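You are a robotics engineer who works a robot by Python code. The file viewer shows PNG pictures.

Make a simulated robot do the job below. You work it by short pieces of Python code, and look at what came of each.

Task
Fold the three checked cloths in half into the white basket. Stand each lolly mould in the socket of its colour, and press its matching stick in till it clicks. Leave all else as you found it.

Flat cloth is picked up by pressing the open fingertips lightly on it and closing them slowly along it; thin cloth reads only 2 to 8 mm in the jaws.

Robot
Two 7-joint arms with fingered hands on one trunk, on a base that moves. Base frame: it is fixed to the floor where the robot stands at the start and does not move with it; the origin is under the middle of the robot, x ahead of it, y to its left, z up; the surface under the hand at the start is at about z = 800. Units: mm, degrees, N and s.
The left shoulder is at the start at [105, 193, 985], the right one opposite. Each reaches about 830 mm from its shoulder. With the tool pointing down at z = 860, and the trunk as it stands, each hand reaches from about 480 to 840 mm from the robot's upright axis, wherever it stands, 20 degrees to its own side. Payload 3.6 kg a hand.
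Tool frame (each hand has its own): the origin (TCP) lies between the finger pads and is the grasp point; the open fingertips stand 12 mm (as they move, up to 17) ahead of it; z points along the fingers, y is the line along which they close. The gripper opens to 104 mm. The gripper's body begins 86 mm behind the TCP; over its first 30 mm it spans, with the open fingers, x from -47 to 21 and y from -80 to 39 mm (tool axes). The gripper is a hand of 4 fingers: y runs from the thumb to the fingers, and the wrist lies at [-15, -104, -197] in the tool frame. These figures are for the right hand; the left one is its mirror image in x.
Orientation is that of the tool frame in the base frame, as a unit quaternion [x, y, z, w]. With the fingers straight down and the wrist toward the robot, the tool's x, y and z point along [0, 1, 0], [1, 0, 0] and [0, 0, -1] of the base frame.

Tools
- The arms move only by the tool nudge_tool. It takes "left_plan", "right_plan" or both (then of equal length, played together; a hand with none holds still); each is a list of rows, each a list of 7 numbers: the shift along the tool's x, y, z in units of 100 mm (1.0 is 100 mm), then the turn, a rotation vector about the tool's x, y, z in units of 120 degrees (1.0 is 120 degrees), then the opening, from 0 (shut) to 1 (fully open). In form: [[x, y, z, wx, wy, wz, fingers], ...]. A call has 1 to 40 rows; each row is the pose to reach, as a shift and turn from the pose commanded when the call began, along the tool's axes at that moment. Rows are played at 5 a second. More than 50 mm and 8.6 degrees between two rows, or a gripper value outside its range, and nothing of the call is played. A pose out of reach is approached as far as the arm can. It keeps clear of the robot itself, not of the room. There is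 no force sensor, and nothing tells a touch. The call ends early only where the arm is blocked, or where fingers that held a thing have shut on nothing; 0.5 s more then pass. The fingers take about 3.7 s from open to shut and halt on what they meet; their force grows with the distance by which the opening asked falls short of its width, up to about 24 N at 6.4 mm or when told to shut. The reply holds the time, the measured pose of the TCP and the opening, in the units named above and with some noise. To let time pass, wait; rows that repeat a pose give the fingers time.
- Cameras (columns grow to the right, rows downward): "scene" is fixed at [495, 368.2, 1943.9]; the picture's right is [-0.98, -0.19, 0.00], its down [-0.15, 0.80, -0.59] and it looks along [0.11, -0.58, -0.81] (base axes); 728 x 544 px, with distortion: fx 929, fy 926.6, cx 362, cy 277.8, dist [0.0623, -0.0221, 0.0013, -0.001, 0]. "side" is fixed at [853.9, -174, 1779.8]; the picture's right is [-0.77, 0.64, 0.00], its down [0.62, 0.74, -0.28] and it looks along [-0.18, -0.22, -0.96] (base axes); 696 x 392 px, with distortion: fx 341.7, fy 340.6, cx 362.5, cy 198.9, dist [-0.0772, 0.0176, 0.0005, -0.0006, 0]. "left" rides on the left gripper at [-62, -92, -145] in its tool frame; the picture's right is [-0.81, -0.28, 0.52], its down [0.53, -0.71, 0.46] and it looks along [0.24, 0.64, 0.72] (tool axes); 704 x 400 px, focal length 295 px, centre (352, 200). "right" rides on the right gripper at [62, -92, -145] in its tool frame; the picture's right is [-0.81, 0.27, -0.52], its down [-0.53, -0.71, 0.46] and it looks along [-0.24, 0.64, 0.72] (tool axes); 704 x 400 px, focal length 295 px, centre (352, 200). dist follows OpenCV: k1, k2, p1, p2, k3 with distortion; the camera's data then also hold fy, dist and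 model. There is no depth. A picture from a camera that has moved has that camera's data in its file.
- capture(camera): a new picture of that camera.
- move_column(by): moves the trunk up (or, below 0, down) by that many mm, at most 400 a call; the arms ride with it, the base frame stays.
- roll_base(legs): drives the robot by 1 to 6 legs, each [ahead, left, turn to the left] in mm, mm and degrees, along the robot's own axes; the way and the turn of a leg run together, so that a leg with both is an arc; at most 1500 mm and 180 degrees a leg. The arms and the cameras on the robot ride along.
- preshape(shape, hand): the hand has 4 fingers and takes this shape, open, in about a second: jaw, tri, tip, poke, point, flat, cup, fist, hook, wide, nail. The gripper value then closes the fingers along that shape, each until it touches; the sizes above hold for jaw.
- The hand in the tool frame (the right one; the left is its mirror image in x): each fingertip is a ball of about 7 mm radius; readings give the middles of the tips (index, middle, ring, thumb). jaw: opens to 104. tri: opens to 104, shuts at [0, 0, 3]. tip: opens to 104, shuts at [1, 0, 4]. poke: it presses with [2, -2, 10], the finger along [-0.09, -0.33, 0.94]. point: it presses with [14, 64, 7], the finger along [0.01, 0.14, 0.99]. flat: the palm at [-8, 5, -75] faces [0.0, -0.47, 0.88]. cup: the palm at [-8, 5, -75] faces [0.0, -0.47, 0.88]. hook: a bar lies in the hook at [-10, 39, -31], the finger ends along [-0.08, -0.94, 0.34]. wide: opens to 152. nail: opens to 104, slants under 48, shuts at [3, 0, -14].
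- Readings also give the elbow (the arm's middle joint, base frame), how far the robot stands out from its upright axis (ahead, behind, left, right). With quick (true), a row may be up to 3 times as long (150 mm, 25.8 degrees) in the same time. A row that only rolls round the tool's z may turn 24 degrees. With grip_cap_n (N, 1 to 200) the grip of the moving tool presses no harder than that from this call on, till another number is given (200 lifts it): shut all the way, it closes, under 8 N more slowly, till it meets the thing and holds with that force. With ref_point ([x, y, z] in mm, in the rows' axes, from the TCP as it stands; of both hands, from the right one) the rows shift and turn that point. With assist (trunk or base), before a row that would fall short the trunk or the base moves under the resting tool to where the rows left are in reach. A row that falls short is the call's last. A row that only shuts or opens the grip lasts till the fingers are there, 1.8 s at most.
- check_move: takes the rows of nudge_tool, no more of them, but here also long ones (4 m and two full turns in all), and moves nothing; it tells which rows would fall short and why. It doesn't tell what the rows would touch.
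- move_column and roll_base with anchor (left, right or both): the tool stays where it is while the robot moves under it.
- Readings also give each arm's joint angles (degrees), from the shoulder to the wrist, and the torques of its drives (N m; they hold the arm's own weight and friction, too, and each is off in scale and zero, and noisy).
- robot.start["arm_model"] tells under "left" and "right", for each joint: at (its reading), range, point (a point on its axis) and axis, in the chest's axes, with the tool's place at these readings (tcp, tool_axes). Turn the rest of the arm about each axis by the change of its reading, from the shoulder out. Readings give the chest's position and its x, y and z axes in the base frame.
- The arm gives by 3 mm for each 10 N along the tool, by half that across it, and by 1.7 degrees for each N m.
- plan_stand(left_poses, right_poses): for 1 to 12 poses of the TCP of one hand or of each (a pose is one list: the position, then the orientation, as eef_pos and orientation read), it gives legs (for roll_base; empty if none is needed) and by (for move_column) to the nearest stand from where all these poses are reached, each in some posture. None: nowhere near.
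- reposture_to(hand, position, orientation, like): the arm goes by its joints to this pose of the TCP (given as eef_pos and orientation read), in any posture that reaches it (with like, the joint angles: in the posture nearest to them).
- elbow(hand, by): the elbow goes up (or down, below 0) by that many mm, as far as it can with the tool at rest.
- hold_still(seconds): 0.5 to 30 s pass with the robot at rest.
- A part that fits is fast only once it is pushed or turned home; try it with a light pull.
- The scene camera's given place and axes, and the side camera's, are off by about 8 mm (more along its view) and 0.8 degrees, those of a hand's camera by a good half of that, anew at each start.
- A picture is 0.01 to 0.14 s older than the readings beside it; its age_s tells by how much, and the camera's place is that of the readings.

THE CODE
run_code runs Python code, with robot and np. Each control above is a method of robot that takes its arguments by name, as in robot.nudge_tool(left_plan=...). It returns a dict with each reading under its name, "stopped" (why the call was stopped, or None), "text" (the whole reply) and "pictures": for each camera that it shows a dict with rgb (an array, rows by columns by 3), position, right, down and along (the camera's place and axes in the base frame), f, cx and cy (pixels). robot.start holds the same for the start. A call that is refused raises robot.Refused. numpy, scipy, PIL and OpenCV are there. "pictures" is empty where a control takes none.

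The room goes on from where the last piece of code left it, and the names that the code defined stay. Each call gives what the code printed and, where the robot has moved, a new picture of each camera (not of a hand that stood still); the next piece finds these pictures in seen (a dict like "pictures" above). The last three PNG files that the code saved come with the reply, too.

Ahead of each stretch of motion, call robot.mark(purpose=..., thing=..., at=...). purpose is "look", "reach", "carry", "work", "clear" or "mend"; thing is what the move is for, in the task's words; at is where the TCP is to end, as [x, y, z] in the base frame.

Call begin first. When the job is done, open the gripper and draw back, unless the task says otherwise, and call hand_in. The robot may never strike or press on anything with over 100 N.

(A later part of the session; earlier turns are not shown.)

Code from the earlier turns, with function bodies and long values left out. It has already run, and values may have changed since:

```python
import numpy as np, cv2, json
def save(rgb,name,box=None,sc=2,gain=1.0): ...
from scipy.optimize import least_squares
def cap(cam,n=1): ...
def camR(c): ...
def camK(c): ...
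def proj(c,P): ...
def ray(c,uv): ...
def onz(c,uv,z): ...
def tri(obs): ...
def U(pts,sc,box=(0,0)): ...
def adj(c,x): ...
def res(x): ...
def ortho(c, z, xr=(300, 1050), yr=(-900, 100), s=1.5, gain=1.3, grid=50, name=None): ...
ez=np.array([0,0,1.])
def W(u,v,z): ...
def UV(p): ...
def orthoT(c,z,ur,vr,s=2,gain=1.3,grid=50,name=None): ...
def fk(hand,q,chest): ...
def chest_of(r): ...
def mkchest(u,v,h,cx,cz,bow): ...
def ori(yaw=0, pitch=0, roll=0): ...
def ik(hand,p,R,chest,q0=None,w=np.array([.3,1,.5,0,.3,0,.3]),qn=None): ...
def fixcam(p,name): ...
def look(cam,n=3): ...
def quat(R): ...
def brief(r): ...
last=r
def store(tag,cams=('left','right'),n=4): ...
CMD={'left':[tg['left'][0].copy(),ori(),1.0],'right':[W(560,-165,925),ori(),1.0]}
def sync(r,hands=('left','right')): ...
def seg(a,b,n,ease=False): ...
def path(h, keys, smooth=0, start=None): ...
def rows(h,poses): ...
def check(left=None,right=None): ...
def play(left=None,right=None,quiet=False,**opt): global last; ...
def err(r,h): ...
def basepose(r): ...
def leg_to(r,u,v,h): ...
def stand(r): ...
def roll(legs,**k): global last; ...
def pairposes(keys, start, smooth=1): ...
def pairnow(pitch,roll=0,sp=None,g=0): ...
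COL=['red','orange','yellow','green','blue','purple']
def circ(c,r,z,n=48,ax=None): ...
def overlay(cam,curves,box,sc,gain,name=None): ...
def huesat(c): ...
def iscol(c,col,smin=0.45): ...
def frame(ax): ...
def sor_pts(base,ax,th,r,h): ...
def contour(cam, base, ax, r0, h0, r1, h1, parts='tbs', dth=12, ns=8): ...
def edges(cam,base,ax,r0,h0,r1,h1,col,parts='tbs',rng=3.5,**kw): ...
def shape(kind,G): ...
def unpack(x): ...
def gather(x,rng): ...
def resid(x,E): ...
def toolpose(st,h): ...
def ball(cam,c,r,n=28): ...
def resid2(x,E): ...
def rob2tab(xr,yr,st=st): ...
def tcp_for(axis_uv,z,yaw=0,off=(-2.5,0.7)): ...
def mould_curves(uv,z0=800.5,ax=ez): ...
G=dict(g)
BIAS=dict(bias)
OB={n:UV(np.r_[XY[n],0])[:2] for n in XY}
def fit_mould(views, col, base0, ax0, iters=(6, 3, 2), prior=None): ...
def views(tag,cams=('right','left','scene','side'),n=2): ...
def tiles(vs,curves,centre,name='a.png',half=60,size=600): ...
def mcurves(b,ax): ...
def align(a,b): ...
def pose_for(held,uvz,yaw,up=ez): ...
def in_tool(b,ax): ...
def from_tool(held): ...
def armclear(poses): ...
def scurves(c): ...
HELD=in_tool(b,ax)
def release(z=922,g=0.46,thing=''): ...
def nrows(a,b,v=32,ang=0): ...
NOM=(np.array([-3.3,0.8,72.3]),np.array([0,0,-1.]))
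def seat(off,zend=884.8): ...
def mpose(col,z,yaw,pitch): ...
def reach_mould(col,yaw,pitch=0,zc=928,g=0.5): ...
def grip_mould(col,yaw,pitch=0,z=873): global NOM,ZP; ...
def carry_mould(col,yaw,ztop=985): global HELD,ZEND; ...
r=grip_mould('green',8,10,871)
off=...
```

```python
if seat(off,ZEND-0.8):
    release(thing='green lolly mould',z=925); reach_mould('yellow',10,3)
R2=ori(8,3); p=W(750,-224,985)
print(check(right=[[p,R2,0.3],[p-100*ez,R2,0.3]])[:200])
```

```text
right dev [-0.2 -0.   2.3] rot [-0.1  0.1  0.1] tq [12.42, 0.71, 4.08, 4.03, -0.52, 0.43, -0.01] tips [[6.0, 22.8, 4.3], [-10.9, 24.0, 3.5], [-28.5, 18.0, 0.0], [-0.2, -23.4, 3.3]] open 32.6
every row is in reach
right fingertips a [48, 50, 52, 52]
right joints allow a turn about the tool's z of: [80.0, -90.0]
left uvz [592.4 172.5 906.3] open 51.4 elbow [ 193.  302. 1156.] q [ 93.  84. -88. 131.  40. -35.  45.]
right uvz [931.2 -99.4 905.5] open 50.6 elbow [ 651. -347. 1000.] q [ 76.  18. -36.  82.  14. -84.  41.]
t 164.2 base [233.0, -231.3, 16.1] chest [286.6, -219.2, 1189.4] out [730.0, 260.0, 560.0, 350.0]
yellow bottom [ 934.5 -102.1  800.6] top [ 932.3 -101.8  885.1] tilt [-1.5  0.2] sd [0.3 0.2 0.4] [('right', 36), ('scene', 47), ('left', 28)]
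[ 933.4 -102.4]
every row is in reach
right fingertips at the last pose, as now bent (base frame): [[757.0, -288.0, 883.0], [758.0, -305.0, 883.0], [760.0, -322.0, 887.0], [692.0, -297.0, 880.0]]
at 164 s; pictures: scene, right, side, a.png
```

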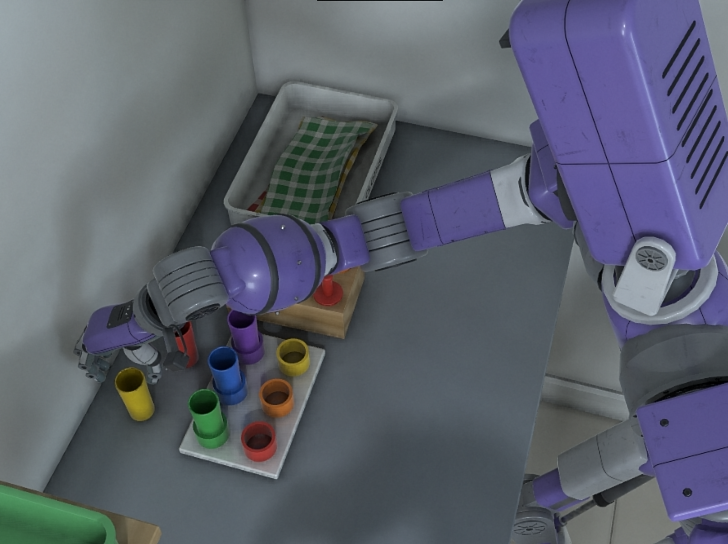

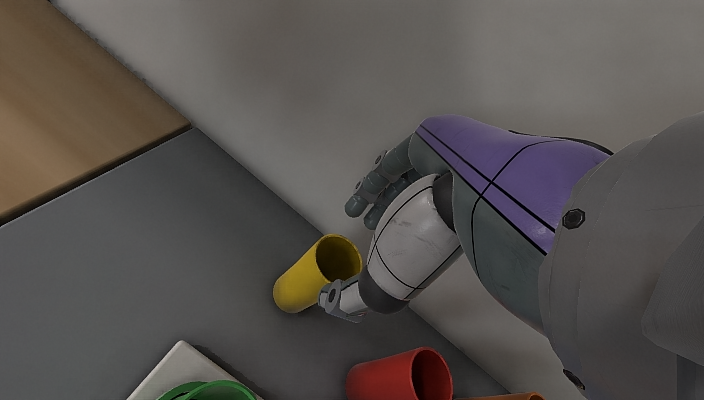

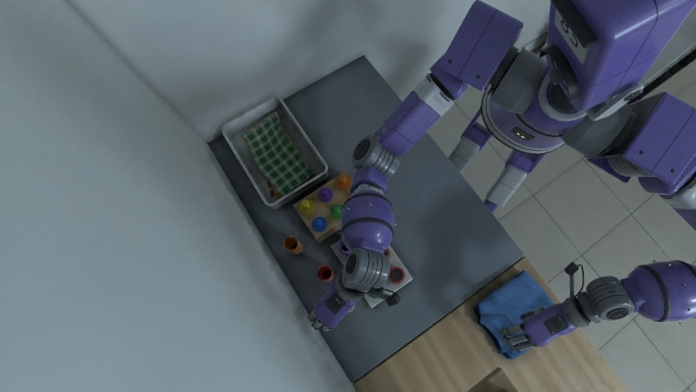

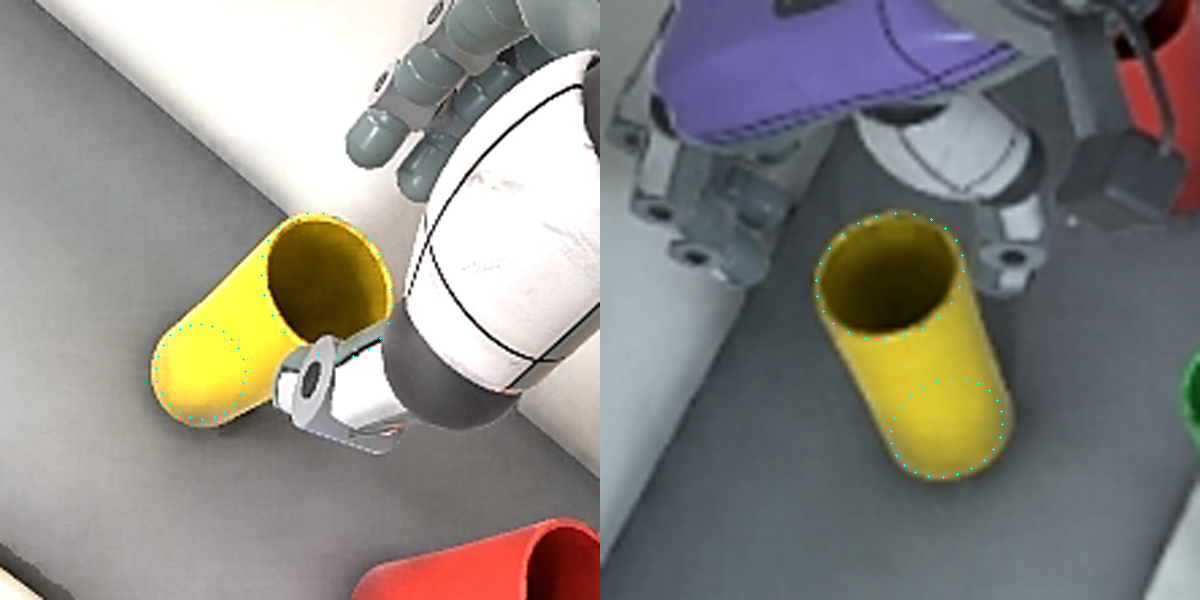

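```python
r=grip_mould('yellow',10,3)
if 28<r['right_opening']<38: off=carry_mould('yellow',8)
```

```text
right dev [ 0.6  0.1 -0.1] rot [0.  0.1 0. ] tq [17.6, 0.93, 4.45, 5.19, -0.45, 0.59, -0.02] tips [[6.0, 22.1, 3.7], [-11.4, 22.7, 4.2], [-28.2, 17.1, 0.8], [-0.2, -24.4, 3.1]] open 31.9
yellow bottom [ 935.  -102.5  801.3] top [ 933.2 -102.4  885.8] tilt [-1.2  0.1] sd [0.4 0.2 0.4] [('right', 25), ('scene', 32), ('left', 28)]
in tool [-3.7 -1.6 72.3] [0.3 1.8]
every row is in reach
right fingertips a [50, 53, 54, 57, 100, 113, 109]
right joints allow a turn about the tool's z of: [80.0, -250.0]
left uvz [592.4 172.5 906.3] open 51.4 elbow [ 193.  302. 1156.] q [ 93.  84. -88. 131.  40. -35.  46.]
right uvz [ 752.  -223.3  925.4] open 29.3 elbow [ 603. -517. 1004.] q [  59.   48.  -37.  136.   26. -103.   65.]
t 171.2 base [232.9, -231.3, 16.1] chest [286.5, -219.2, 1189.6] out [510.0, 260.0, 560.0, 490.0]
right dev [0.5 0.1 0.1] rot [-0.2  0.1 -0. ] tq [11.05, 4.35, 5.26, 2.66, -0.62, 0.42, -0.05] tips [[6.3, 20.5, 3.9], [-11.4, 22.7, 4.2], [-27.6, 15.7, -0.1], [-0.2, -24.4, 3.1]] open 29.3
yellow bottom [ 751.  -225.   853.4] top [ 754.6 -229.7  937.7] tilt [ 2.4 -3.2] sd [0.3 0.3 0.4] [('right', 23), ('scene', 35)]
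off [-2.4  1.6] zend 884.8269809868842
in tool [-1.6 -4.  71.9] [-3.4  4.2]
at 171 s; pictures: scene, right, side, a.png
```

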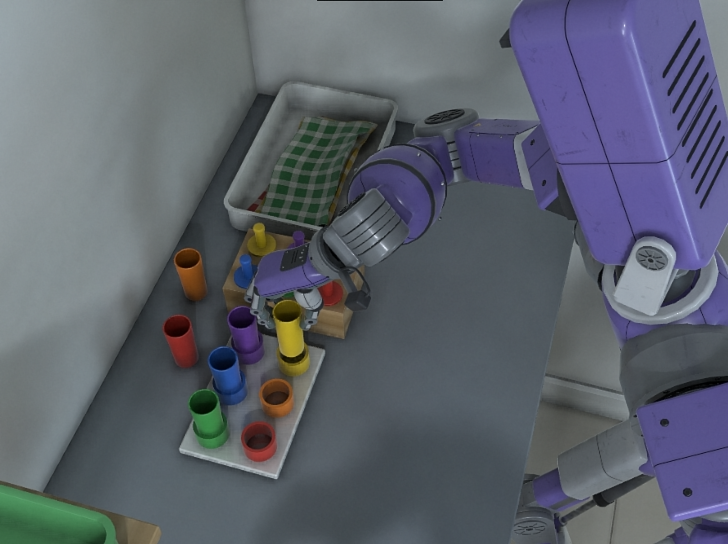

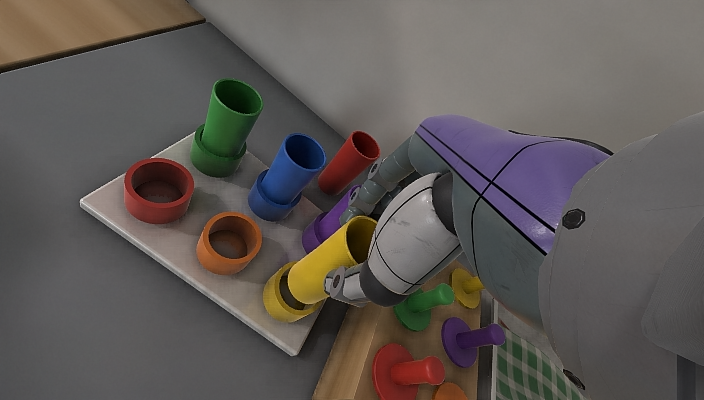

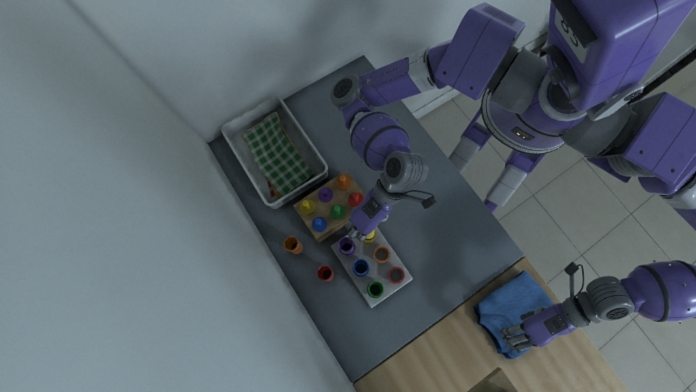

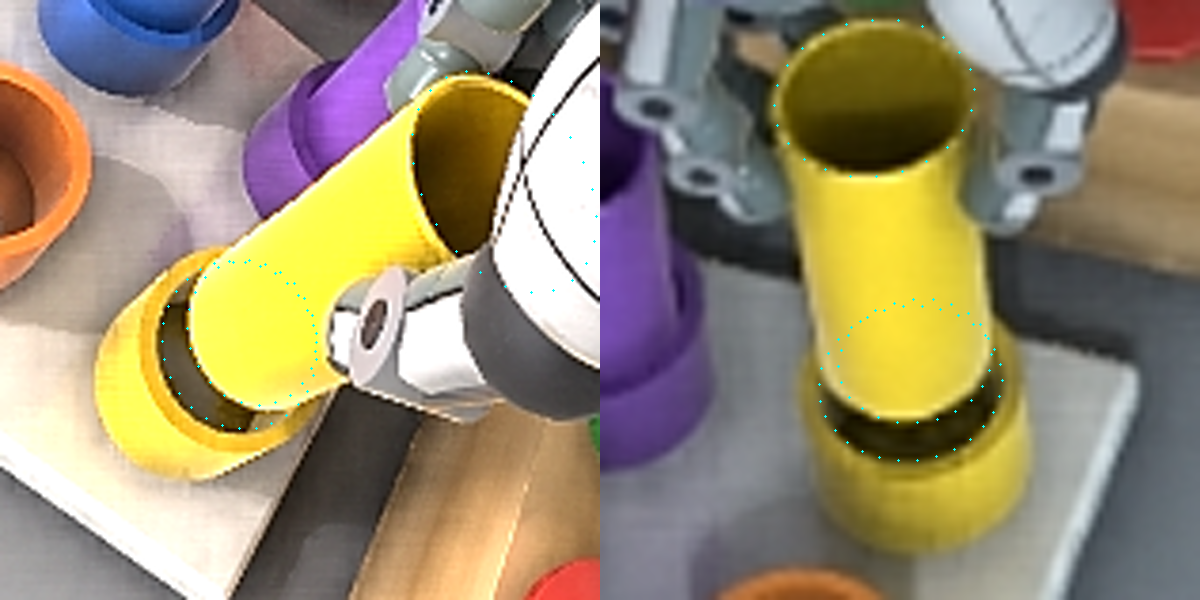

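```python
def seat2(col,w=0.8):
    sync(last,('right',)); p,R=CMD['right'][:2]; b=p+R@HELD[0]; ax=R@HELD[1]
    up=ax*(1-w)+ez*w; up/=np.linalg.norm(up); R2=align(ax,up)@R
    sk=OB['s_'+col]; bu=UV(b)[:2]; t=bu+0.9*(sk-bu); P=lambda z: tuple(UV(W(*t,z)-R2@HELD[0]))
    zend=P(812.5)[2]
    r=play(right=path('right',[(P(846),R2,None,2),(P(830),None,None,2),(P(817),None,None,2),(P(812.5),None,None,2)]),quiet=True); err(r,'right')
    return (not r['stopped']) and r['right_eef_pos'][2]-zend<3.5
if seat2('yellow'):
    release(thing='yellow lolly mould',z=925); reach_mould('red',12,0)
```

```text
right dev [-0.1  0.6  1.6] rot [ 0.1  0.  -0. ] tq [8.98, 5.46, 4.99, 2.91, -0.64, 0.21, -0.01] tips [[6.3, 20.5, 3.9], [-10.9, 22.3, 4.2], [-27.6, 15.7, -0.1], [-0.2, -24.4, 3.1]] open 29.8
every row is in reach
right fingertips a [105, 90, 83, 77]
right joints allow a turn about the tool's z of: [120.0, -110.0]
left uvz [592.4 172.5 906.3] open 51.4 elbow [ 193.  302. 1156.] q [ 93.  84. -88. 131.  40. -35.  46.]
right uvz [ 906.7 -194.5  905.6] open 50.4 elbow [ 646. -456. 1019.] q [ 73.  38. -40.  97.  31. -84.  44.]
t 177.6 base [233.0, -231.3, 16.1] chest [286.5, -219.3, 1189.6] out [670.0, 260.0, 560.0, 450.0]
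red bottom [ 907.8 -196.8  800.6] top [ 906.7 -197.4  885.1] tilt [-0.7 -0.4] sd [0.3 0.2 0.4] [('right', 35), ('scene', 51)]
[ 907.6 -197.7]
at 178 s; pictures: scene, right, side, a.png
```

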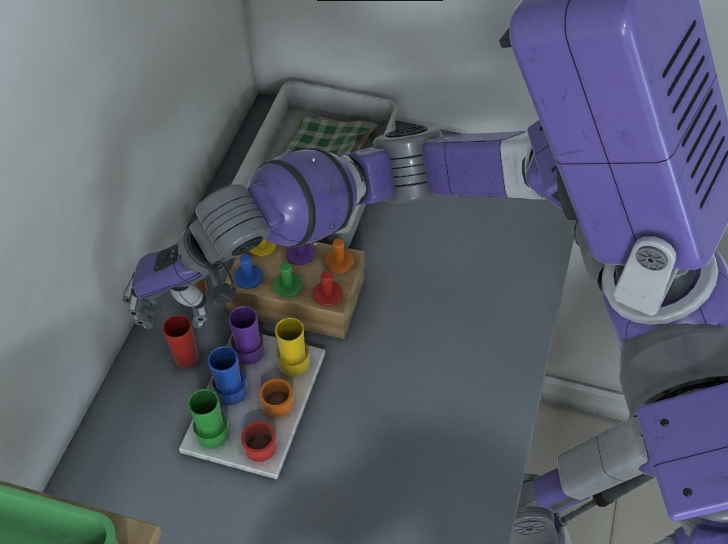

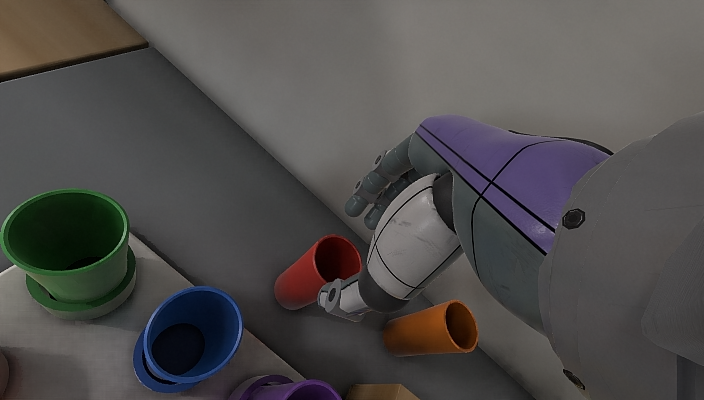

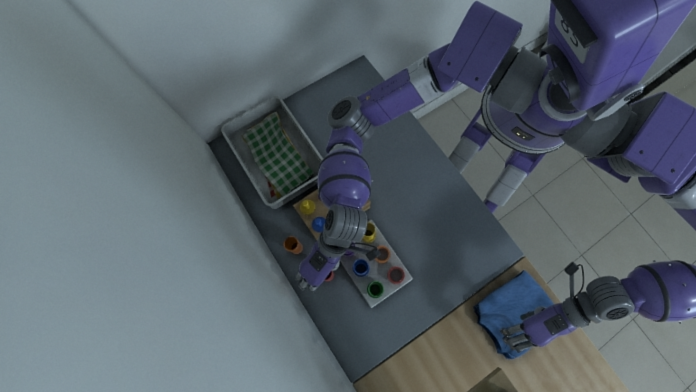

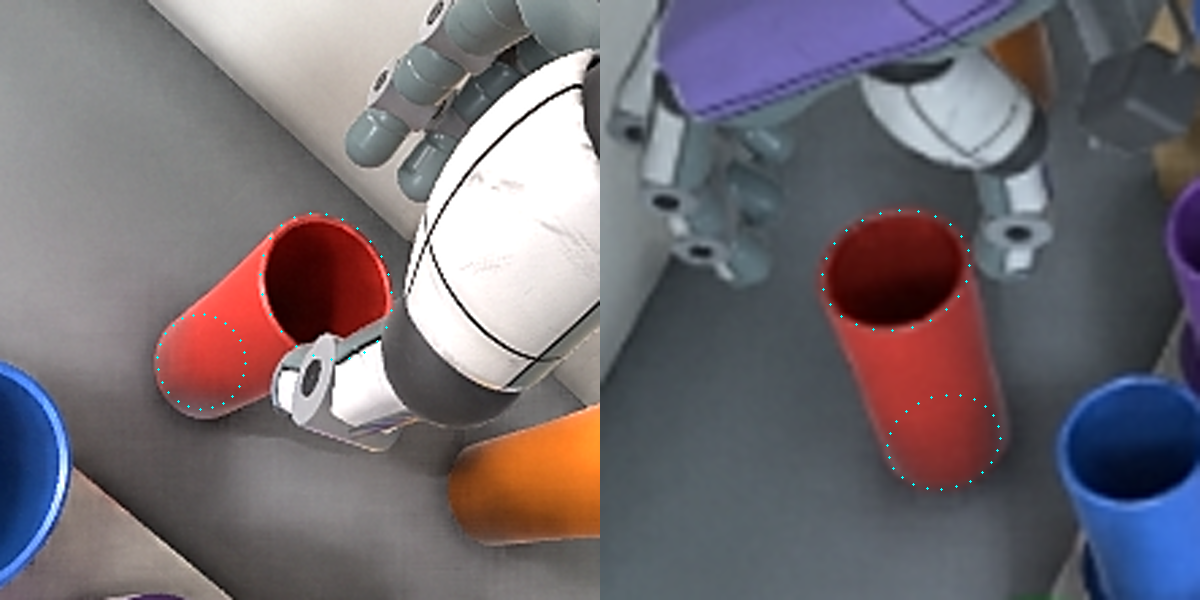

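```python
r=grip_mould('red',12,0)
if 28<r['right_opening']<38: off=carry_mould('red',12)
```

```text
right dev [-0.1  0.5  0.1] rot [ 0.  -0.2  0. ] tq [15.23, 4.03, 6.0, 3.99, -0.44, 0.55, -0.01] tips [[6.6, 23.5, 4.0], [-11.7, 23.2, 3.2], [-26.6, 18.1, 1.7], [0.1, -23.3, 2.8]] open 31.7
red bottom [ 908.4 -196.7  800.5] top [ 909.1 -196.8  885. ] tilt [ 0.5 -0. ] sd [0.3 0.2 0.4] [('right', 25), ('scene', 48)]
in tool [-3.   1.8 72.5] [-0.1  0.6]
every row is in reach
right fingertips a [63, 86, 83, 62, 54, 48, 48]
right joints allow a turn about the tool's z of: [90.0, -240.0]
left uvz [592.4 172.5 906.3] open 51.4 elbow [ 193.  302. 1155.] q [ 94.  84. -88. 131.  40. -35.  45.]
right uvz [751.2 -87.6 925.7] open 31.2 elbow [ 665. -396. 1026.] q [  82.   30.  -61.  119.   28. -105.   74.]
t 183.7 base [233.0, -231.3, 16.1] chest [286.7, -219.2, 1189.0] out [560.0, 260.0, 560.0, 400.0]
right dev [-0.2  0.3  0.2] rot [ 0.   0.1 -0.1] tq [14.06, 1.04, 6.12, 2.91, -0.66, 0.29, -0.04] tips [[6.4, 21.6, 3.8], [-11.7, 23.2, 3.2], [-26.6, 16.6, 1.2], [0.1, -23.3, 2.8]] open 31.2
red bottom [752.1 -89.5 852.3] top [755.8 -90.5 936.7] tilt [ 2.5 -0.7] sd [0.3 0.3 0.4] [('right', 23), ('scene', 41), ('left', 4)]
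off [-2.1  1. ] zend 884.987826981247
in tool [-2.   0.1 73.4] [-1.2  2.6]
at 184 s; pictures: scene, right, side, a.png
```

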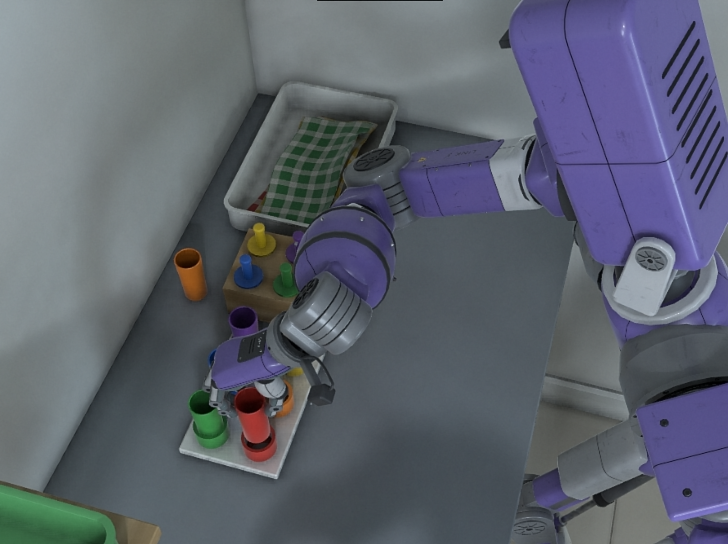

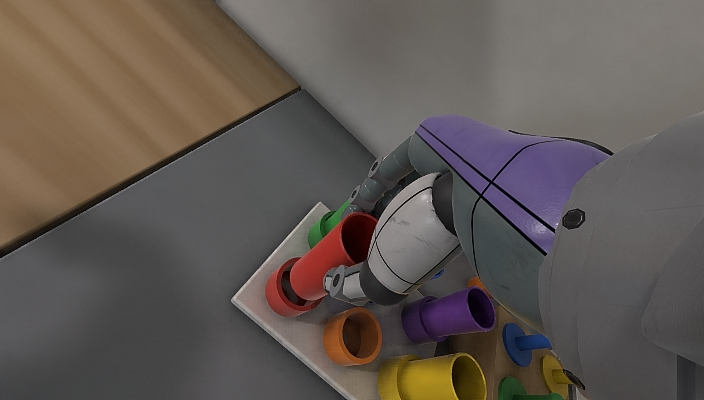

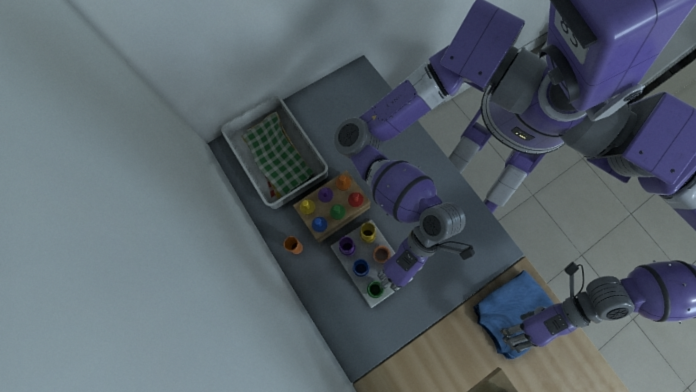

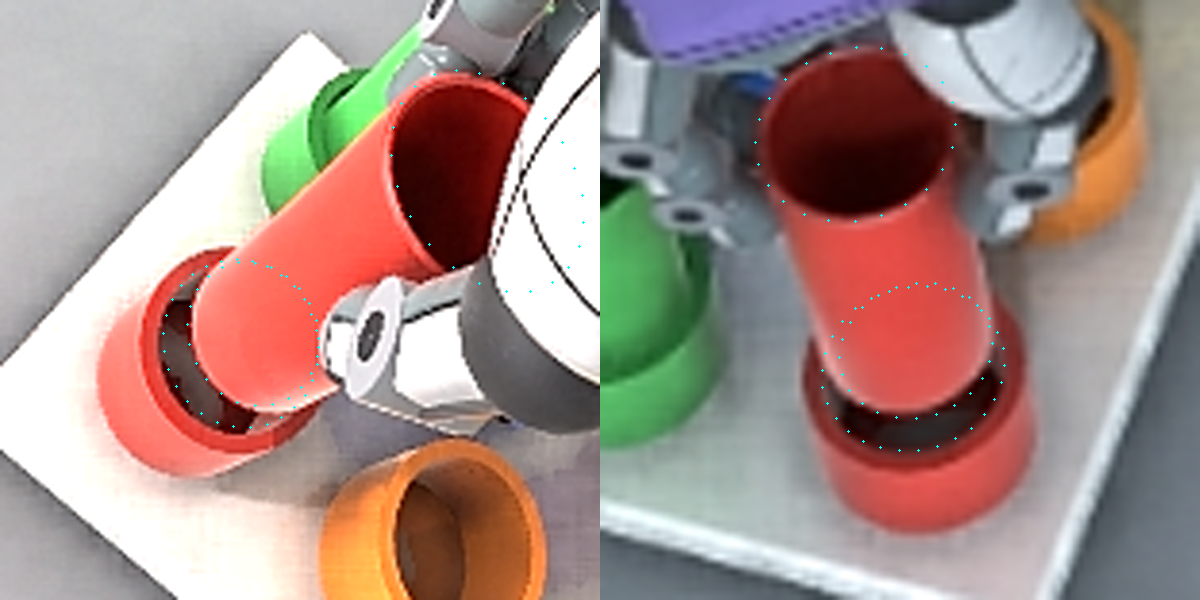

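```python
if seat2('red'):
    release(thing='red lolly mould',z=930); reach_mould('orange',5,2,zc=940,g=0.48)
```

```text
right dev [-0.3 -0.   0.6] rot [0.4 0.2 0.1] tq [13.49, 0.93, 5.69, 3.28, -0.53, 0.14, -0.03] tips [[6.4, 21.6, 3.8], [-11.7, 23.2, 3.2], [-26.6, 16.6, 1.2], [0.1, -23.3, 2.8]] open 31.2
every row is in reach
right fingertips a [70, 109, 121, 135, 116, 116]
right joints allow a turn about the tool's z of: [120.0, -110.0]
left uvz [592.5 172.5 906.3] open 51.4 elbow [ 193.  302. 1155.] q [ 94.  84. -88. 131.  40. -35.  45.]
right uvz [ 939.1 -307.8  904.8] open 49.9 elbow [ 629. -540. 1072.] q [ 76.  58. -48.  96.  41. -70.  49.]
t 191.3 base [233.0, -231.3, 16.1] chest [286.8, -219.2, 1188.8] out [660.0, 260.0, 560.0, 520.0]
orange bottom [ 941.2 -311.   799.7] top [ 938.6 -310.2  884.2] tilt [-1.8  0.5] sd [0.4 0.3 0.5] [('right', 29), ('scene', 49)]
[ 939.6 -310.8]
at 191 s; pictures: scene, right, side, a.png
```

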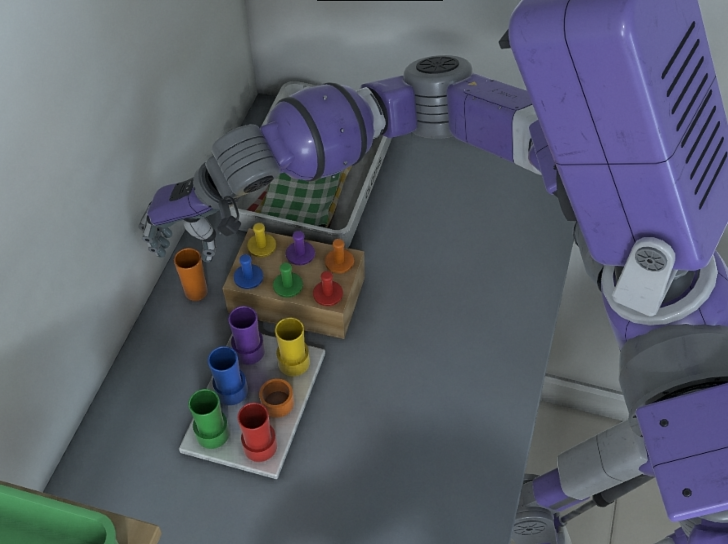

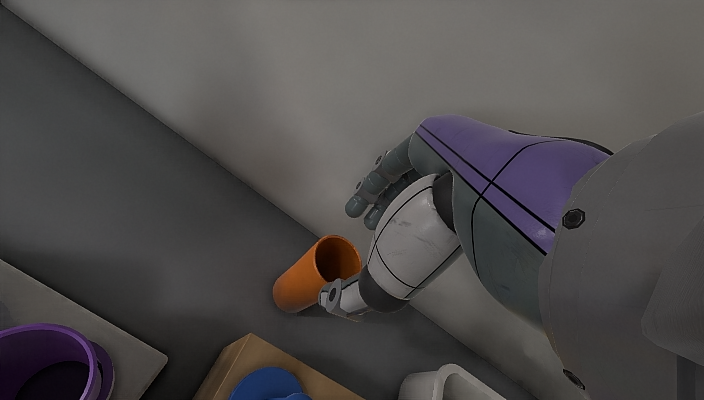

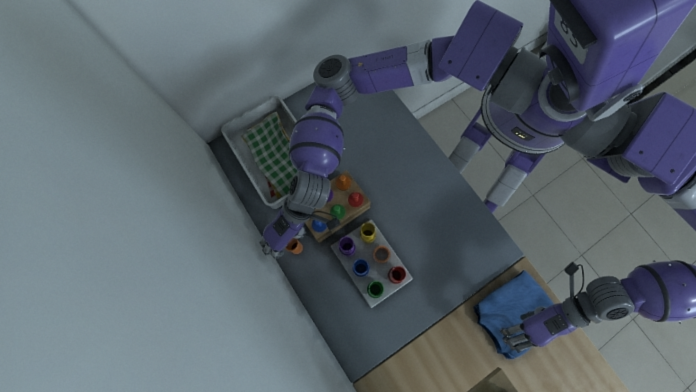

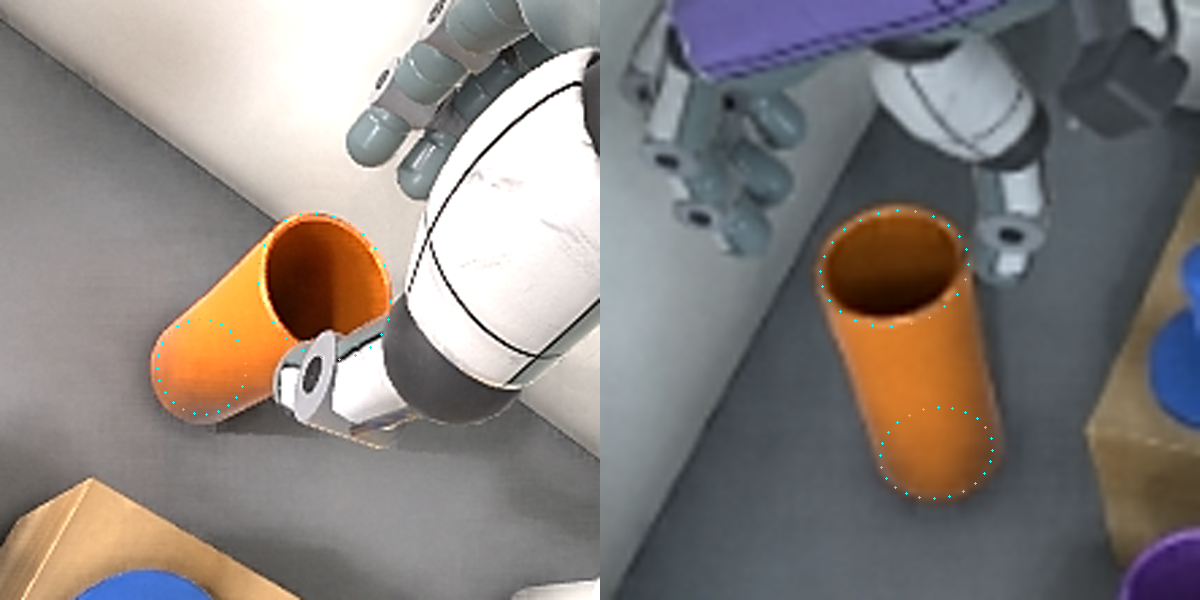

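```python
r=grip_mould('orange',5,2)
if 28<r['right_opening']<38: off=carry_mould('orange',10)
```

```text
right dev [-0.3  1.  -0.3] rot [ 0.   0.1 -0.1] tq [13.76, 6.75, 7.14, 2.67, -0.47, 0.52, -0.01] tips [[7.8, 23.0, 4.2], [-10.5, 23.9, 3.7], [-27.1, 17.6, 0.8], [0.2, -23.9, 3.0]] open 32.2
orange bottom [ 940.2 -308.5  800.9] top [ 939.8 -311.   885.4] tilt [-0.3 -1.7] sd [0.4 0.3 0.5] [('right', 23), ('scene', 45)]
in tool [-2.1 -0.3 72.1] [-1.6  1.5]
every row is in reach
right fingertips a [97, 136, 159, 149, 108, 100, 98]
right joints allow a turn about the tool's z of: [80.0, -250.0]
left uvz [592.4 172.5 906.4] open 51.4 elbow [ 193.  302. 1155.] q [ 94.  84. -88. 131.  40. -35.  45.]
right uvz [ 751.1 -154.9  925.3] open 31.2 elbow [ 659. -467. 1049.] q [  82.   43.  -63.  129.   31. -102.   79.]
t 197.8 base [233.0, -231.3, 16.1] chest [286.7, -219.2, 1188.8] out [530.0, 260.0, 560.0, 460.0]
right dev [-0.2  0.9  0.2] rot [ 0.3  0.1 -0.3] tq [12.77, 2.28, 6.14, 2.25, -0.71, 0.26, -0.01] tips [[6.6, 21.7, 4.1], [-11.1, 22.4, 4.4], [-27.2, 17.1, 0.6], [-0.2, -23.6, 3.1]] open 31.2
orange bottom [ 751.8 -157.2  853. ] top [ 754.6 -159.8  937.4] tilt [ 1.9 -1.8] sd [0.4 0.3 0.4] [('right', 22), ('scene', 31)]
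off [-1.9  1.4] zend 884.5703354607534
in tool [-1.8 -1.8 72.3] [-2.5  3.2]
at 198 s; pictures: scene, right, side, a.png
```

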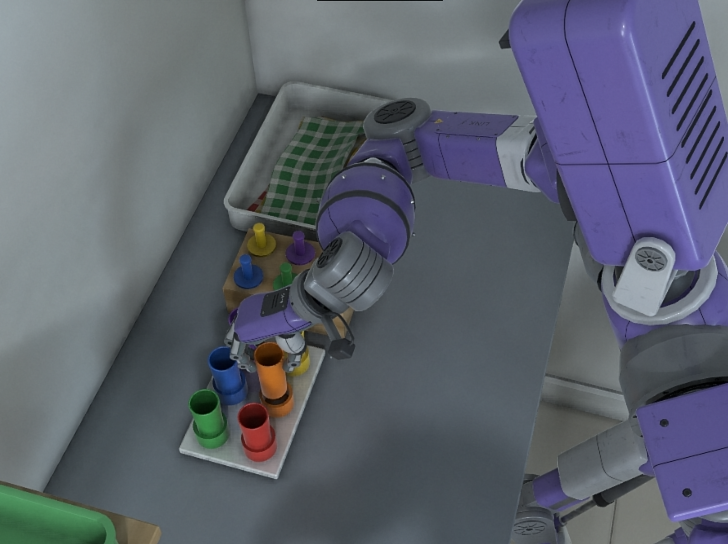

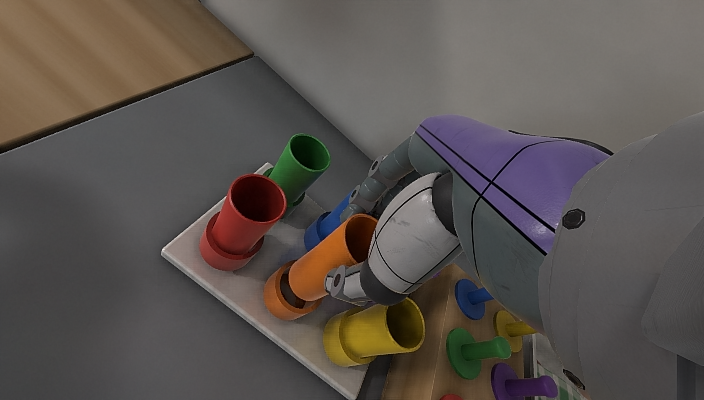

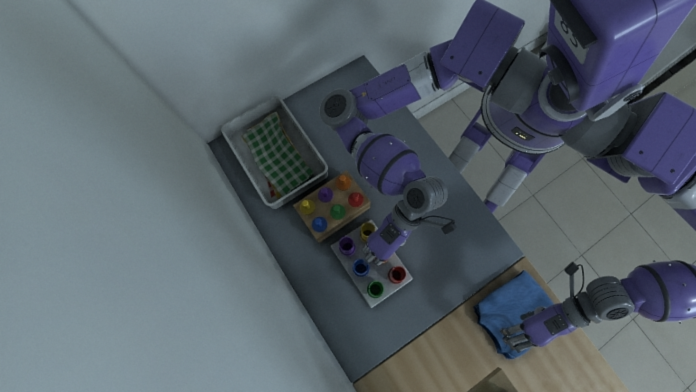

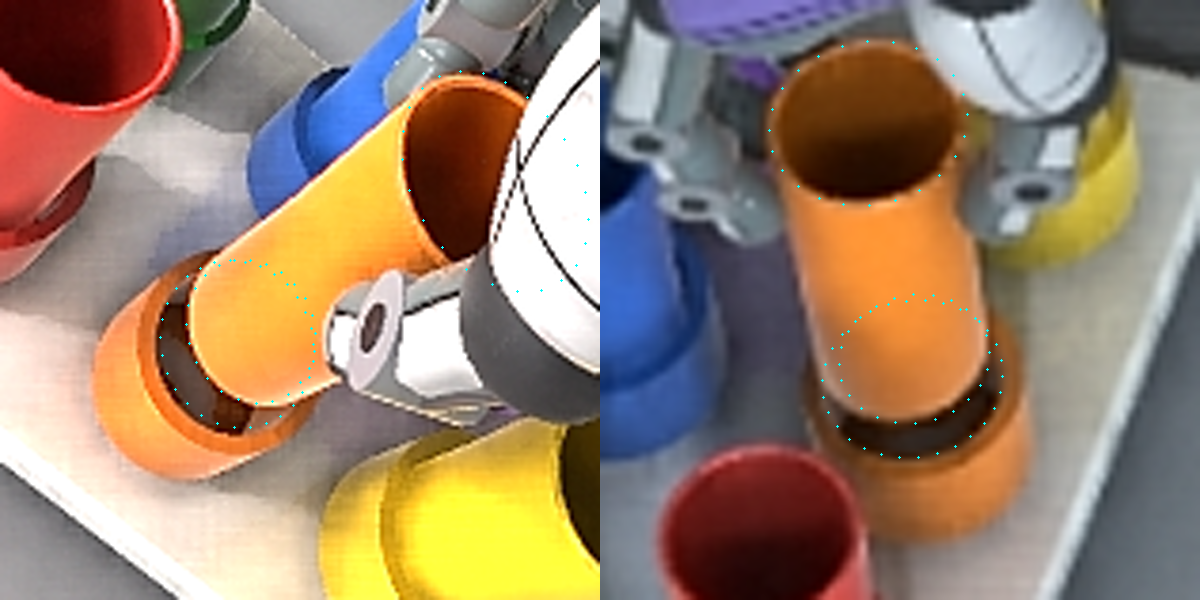

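```python
if seat2('orange'):
    release(thing='orange lolly mould',z=942,g=0.45)
    robot.mark(purpose='reach',thing='red stick',at=W(*OB['k_red'],882).round().tolist())
    r=roll([leg_to(last,185,-150,0)])
    vs=views('moulds_done',n=4)
    save(vs[1]['rgb'],'a.png',box=(330,0,630,170),sc=5,gain=1.5)
    save(vs[2]['rgb'],'b.png',box=(160,290,340,490),sc=6,gain=1.4)
```

```text
right dev [-0.3  0.7  2.8] rot [-0.1 -0.1  0.1] tq [10.85, 2.95, 4.95, 1.25, -0.71, 0.12, -0.02] tips [[6.0, 18.3, 3.2], [-12.2, 22.6, 2.7], [-27.2, 17.1, 0.6], [0.8, -21.5, 2.9]] open 31.2
left uvz [640.7  78.5 906.3] open 51.4 elbow [ 317.  346. 1155.] q [ 94.  84. -88. 131.  40. -35.  45.]
right uvz [ 667.5 -283.4  941.5] open 49.2 elbow [ 475. -534. 1054.] q [  84.   42.  -63.  130.   31. -106.   78.]
t 204.0 base [175.0, -171.2, -5.5] chest [225.1, -175.8, 1189.1] out [540.0, 260.0, 560.0, 450.0]
stand [ 190.7 -153.5    0.1]
at 204 s; pictures: scene, right, left, side, a.png, b.png
```

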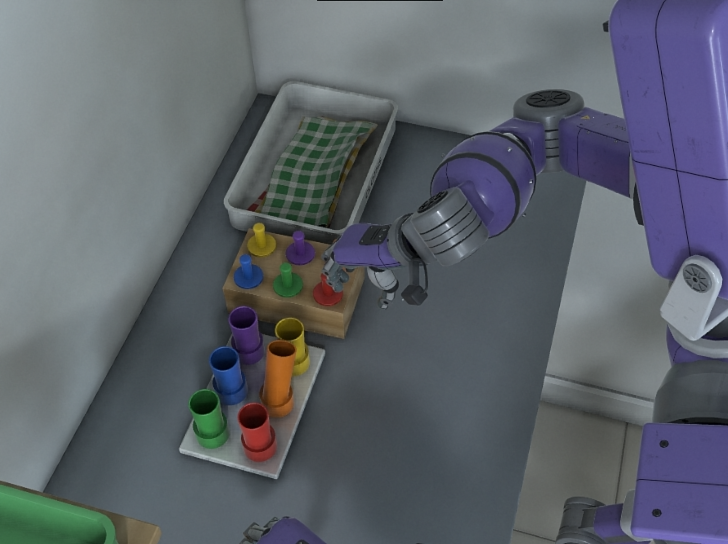

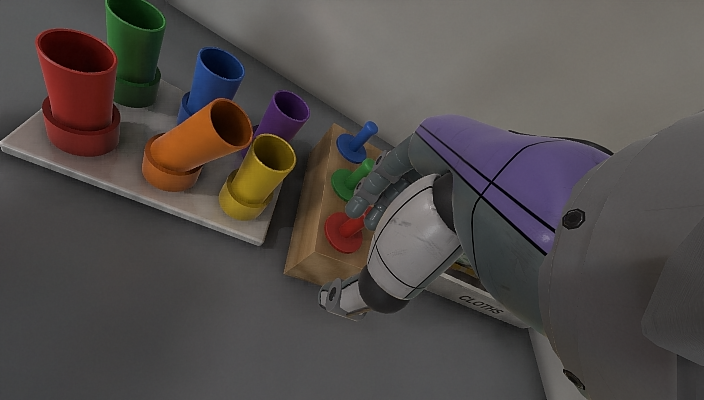

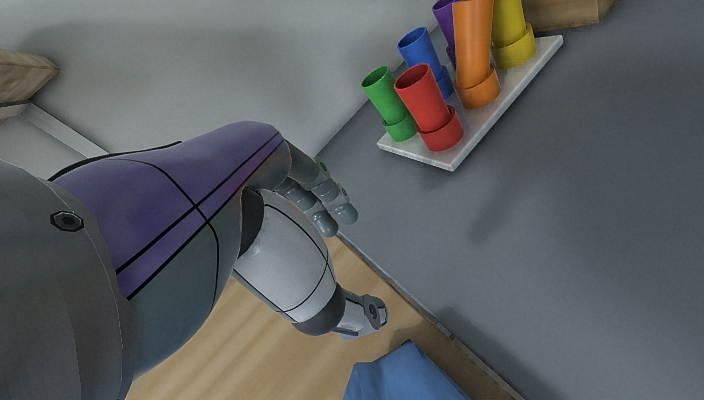

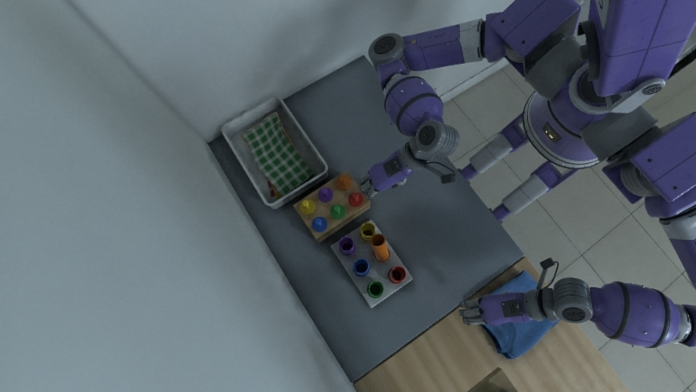

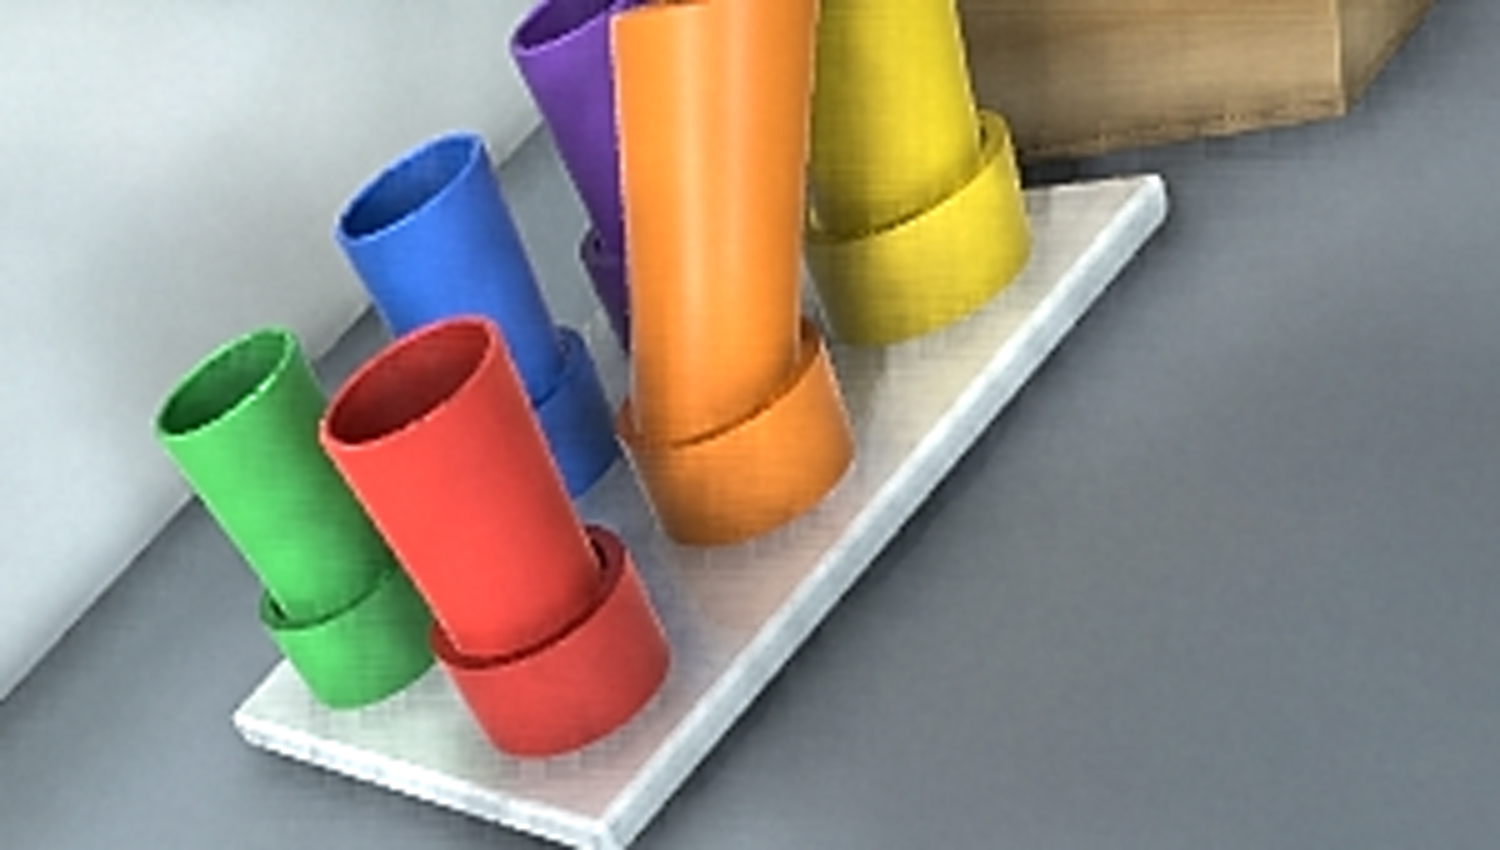

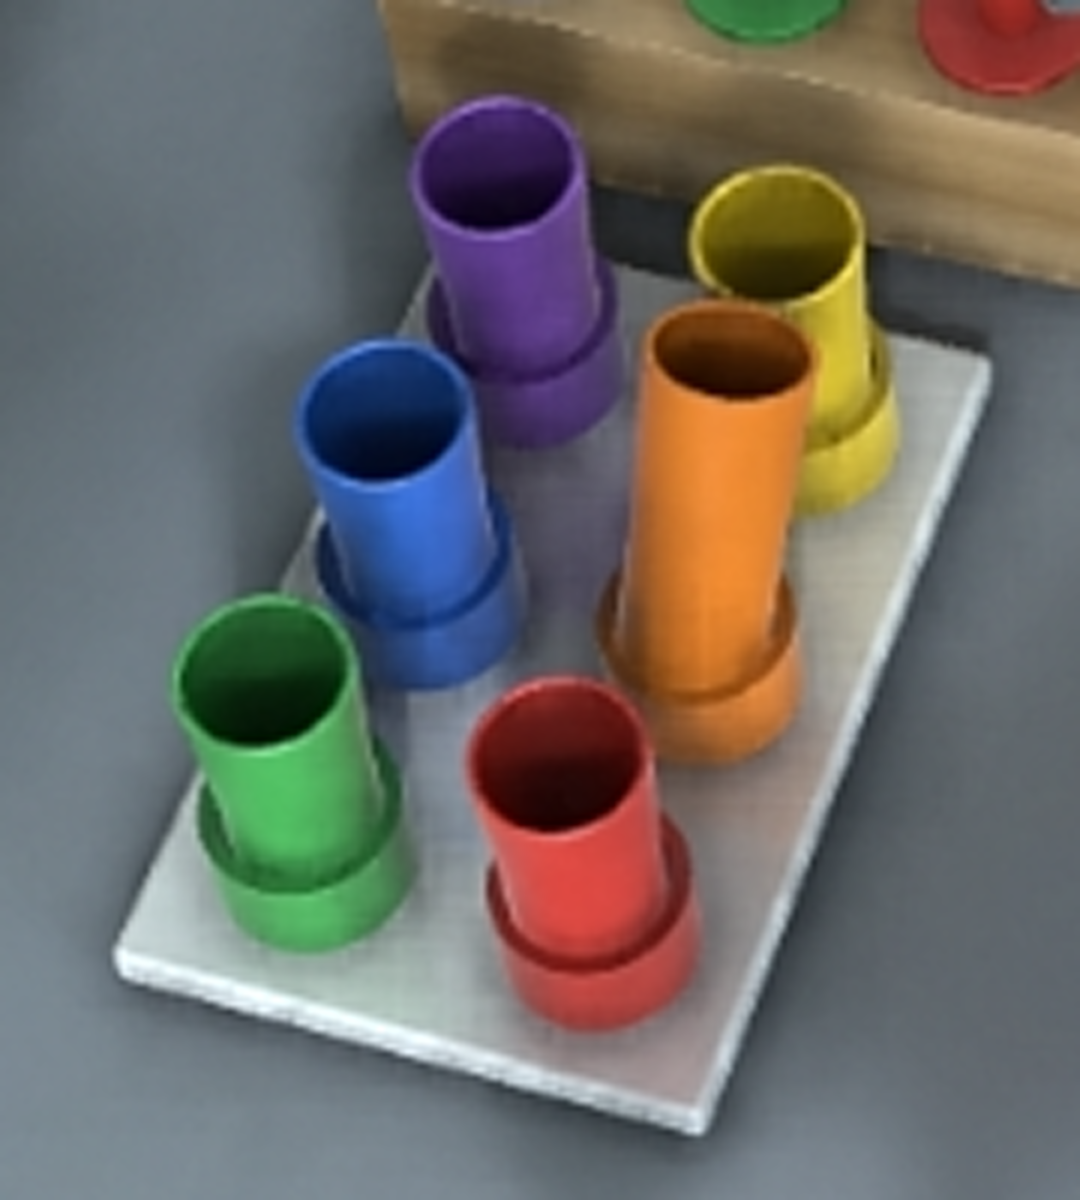

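```python
cr,cl,cs,cd=vs
top,e=tri([(cs,(733/6+160,352/6+290)),(cr,(231,123)),(cd,(377.5,240))]); print(UV(top),e)
ax0=top-W(*OB['s_orange'],838); ax0/=np.linalg.norm(ax0)
b,ax=fit_mould(vs,'orange',top-84.4*ax0,ax0,prior=3.0,iters=(4,3,2,2)); tiles(vs,mcurves(b,ax)+scurves('orange'),b+45*ax)
BO,AO=b,ax
for c in COL: 
    e=[edges(v,W(*OB['s_'+c],0),ez,G['s_r'],G['s_h0'],G['s_r'],G['s_h1'],c,'bs',rng=3) for v in vs[:3]]
    def f(p):
        r=[]
        for v,q in zip(vs,e):
            if q is None: continue
            P=sor_pts(W(*p,0),ez,q[:,0],np.full(len(q),G['s_r']),G['s_h0']+(G['s_h1']-G['s_h0'])*q[:,1]); r.append(np.sum((proj(v,P)-q[:,2:4])*q[:,4:6],1)+BIAS[v['cam']])
        return np.concatenate(r)
    print(c,least_squares(f,OB['s_'+c],loss='cauchy',f_scale=.4).x-OB['s_'+c])
```

```text
[ 750.1 -188.7  907.9] [array([-0.2,  0.5]), array([2.1, 0.3]), array([0.3, 0.1])]
orange bottom [ 753.8 -152.8  831.5] top [ 749.6 -188.4  908.1] tilt [ -2.8 -24.1] sd [0.5 0.3 0.3] [('right', 38), ('left', 24), ('scene', 38), ('side', 32)]
red [-1.2  0.9]
orange [0.1 0.6]
yellow [1.  0.2]
green [ 0.6 -0.3]
blue [-0.5  0.5]
purple [1.1 1.3]
at 204 s; pictures: a.png
```

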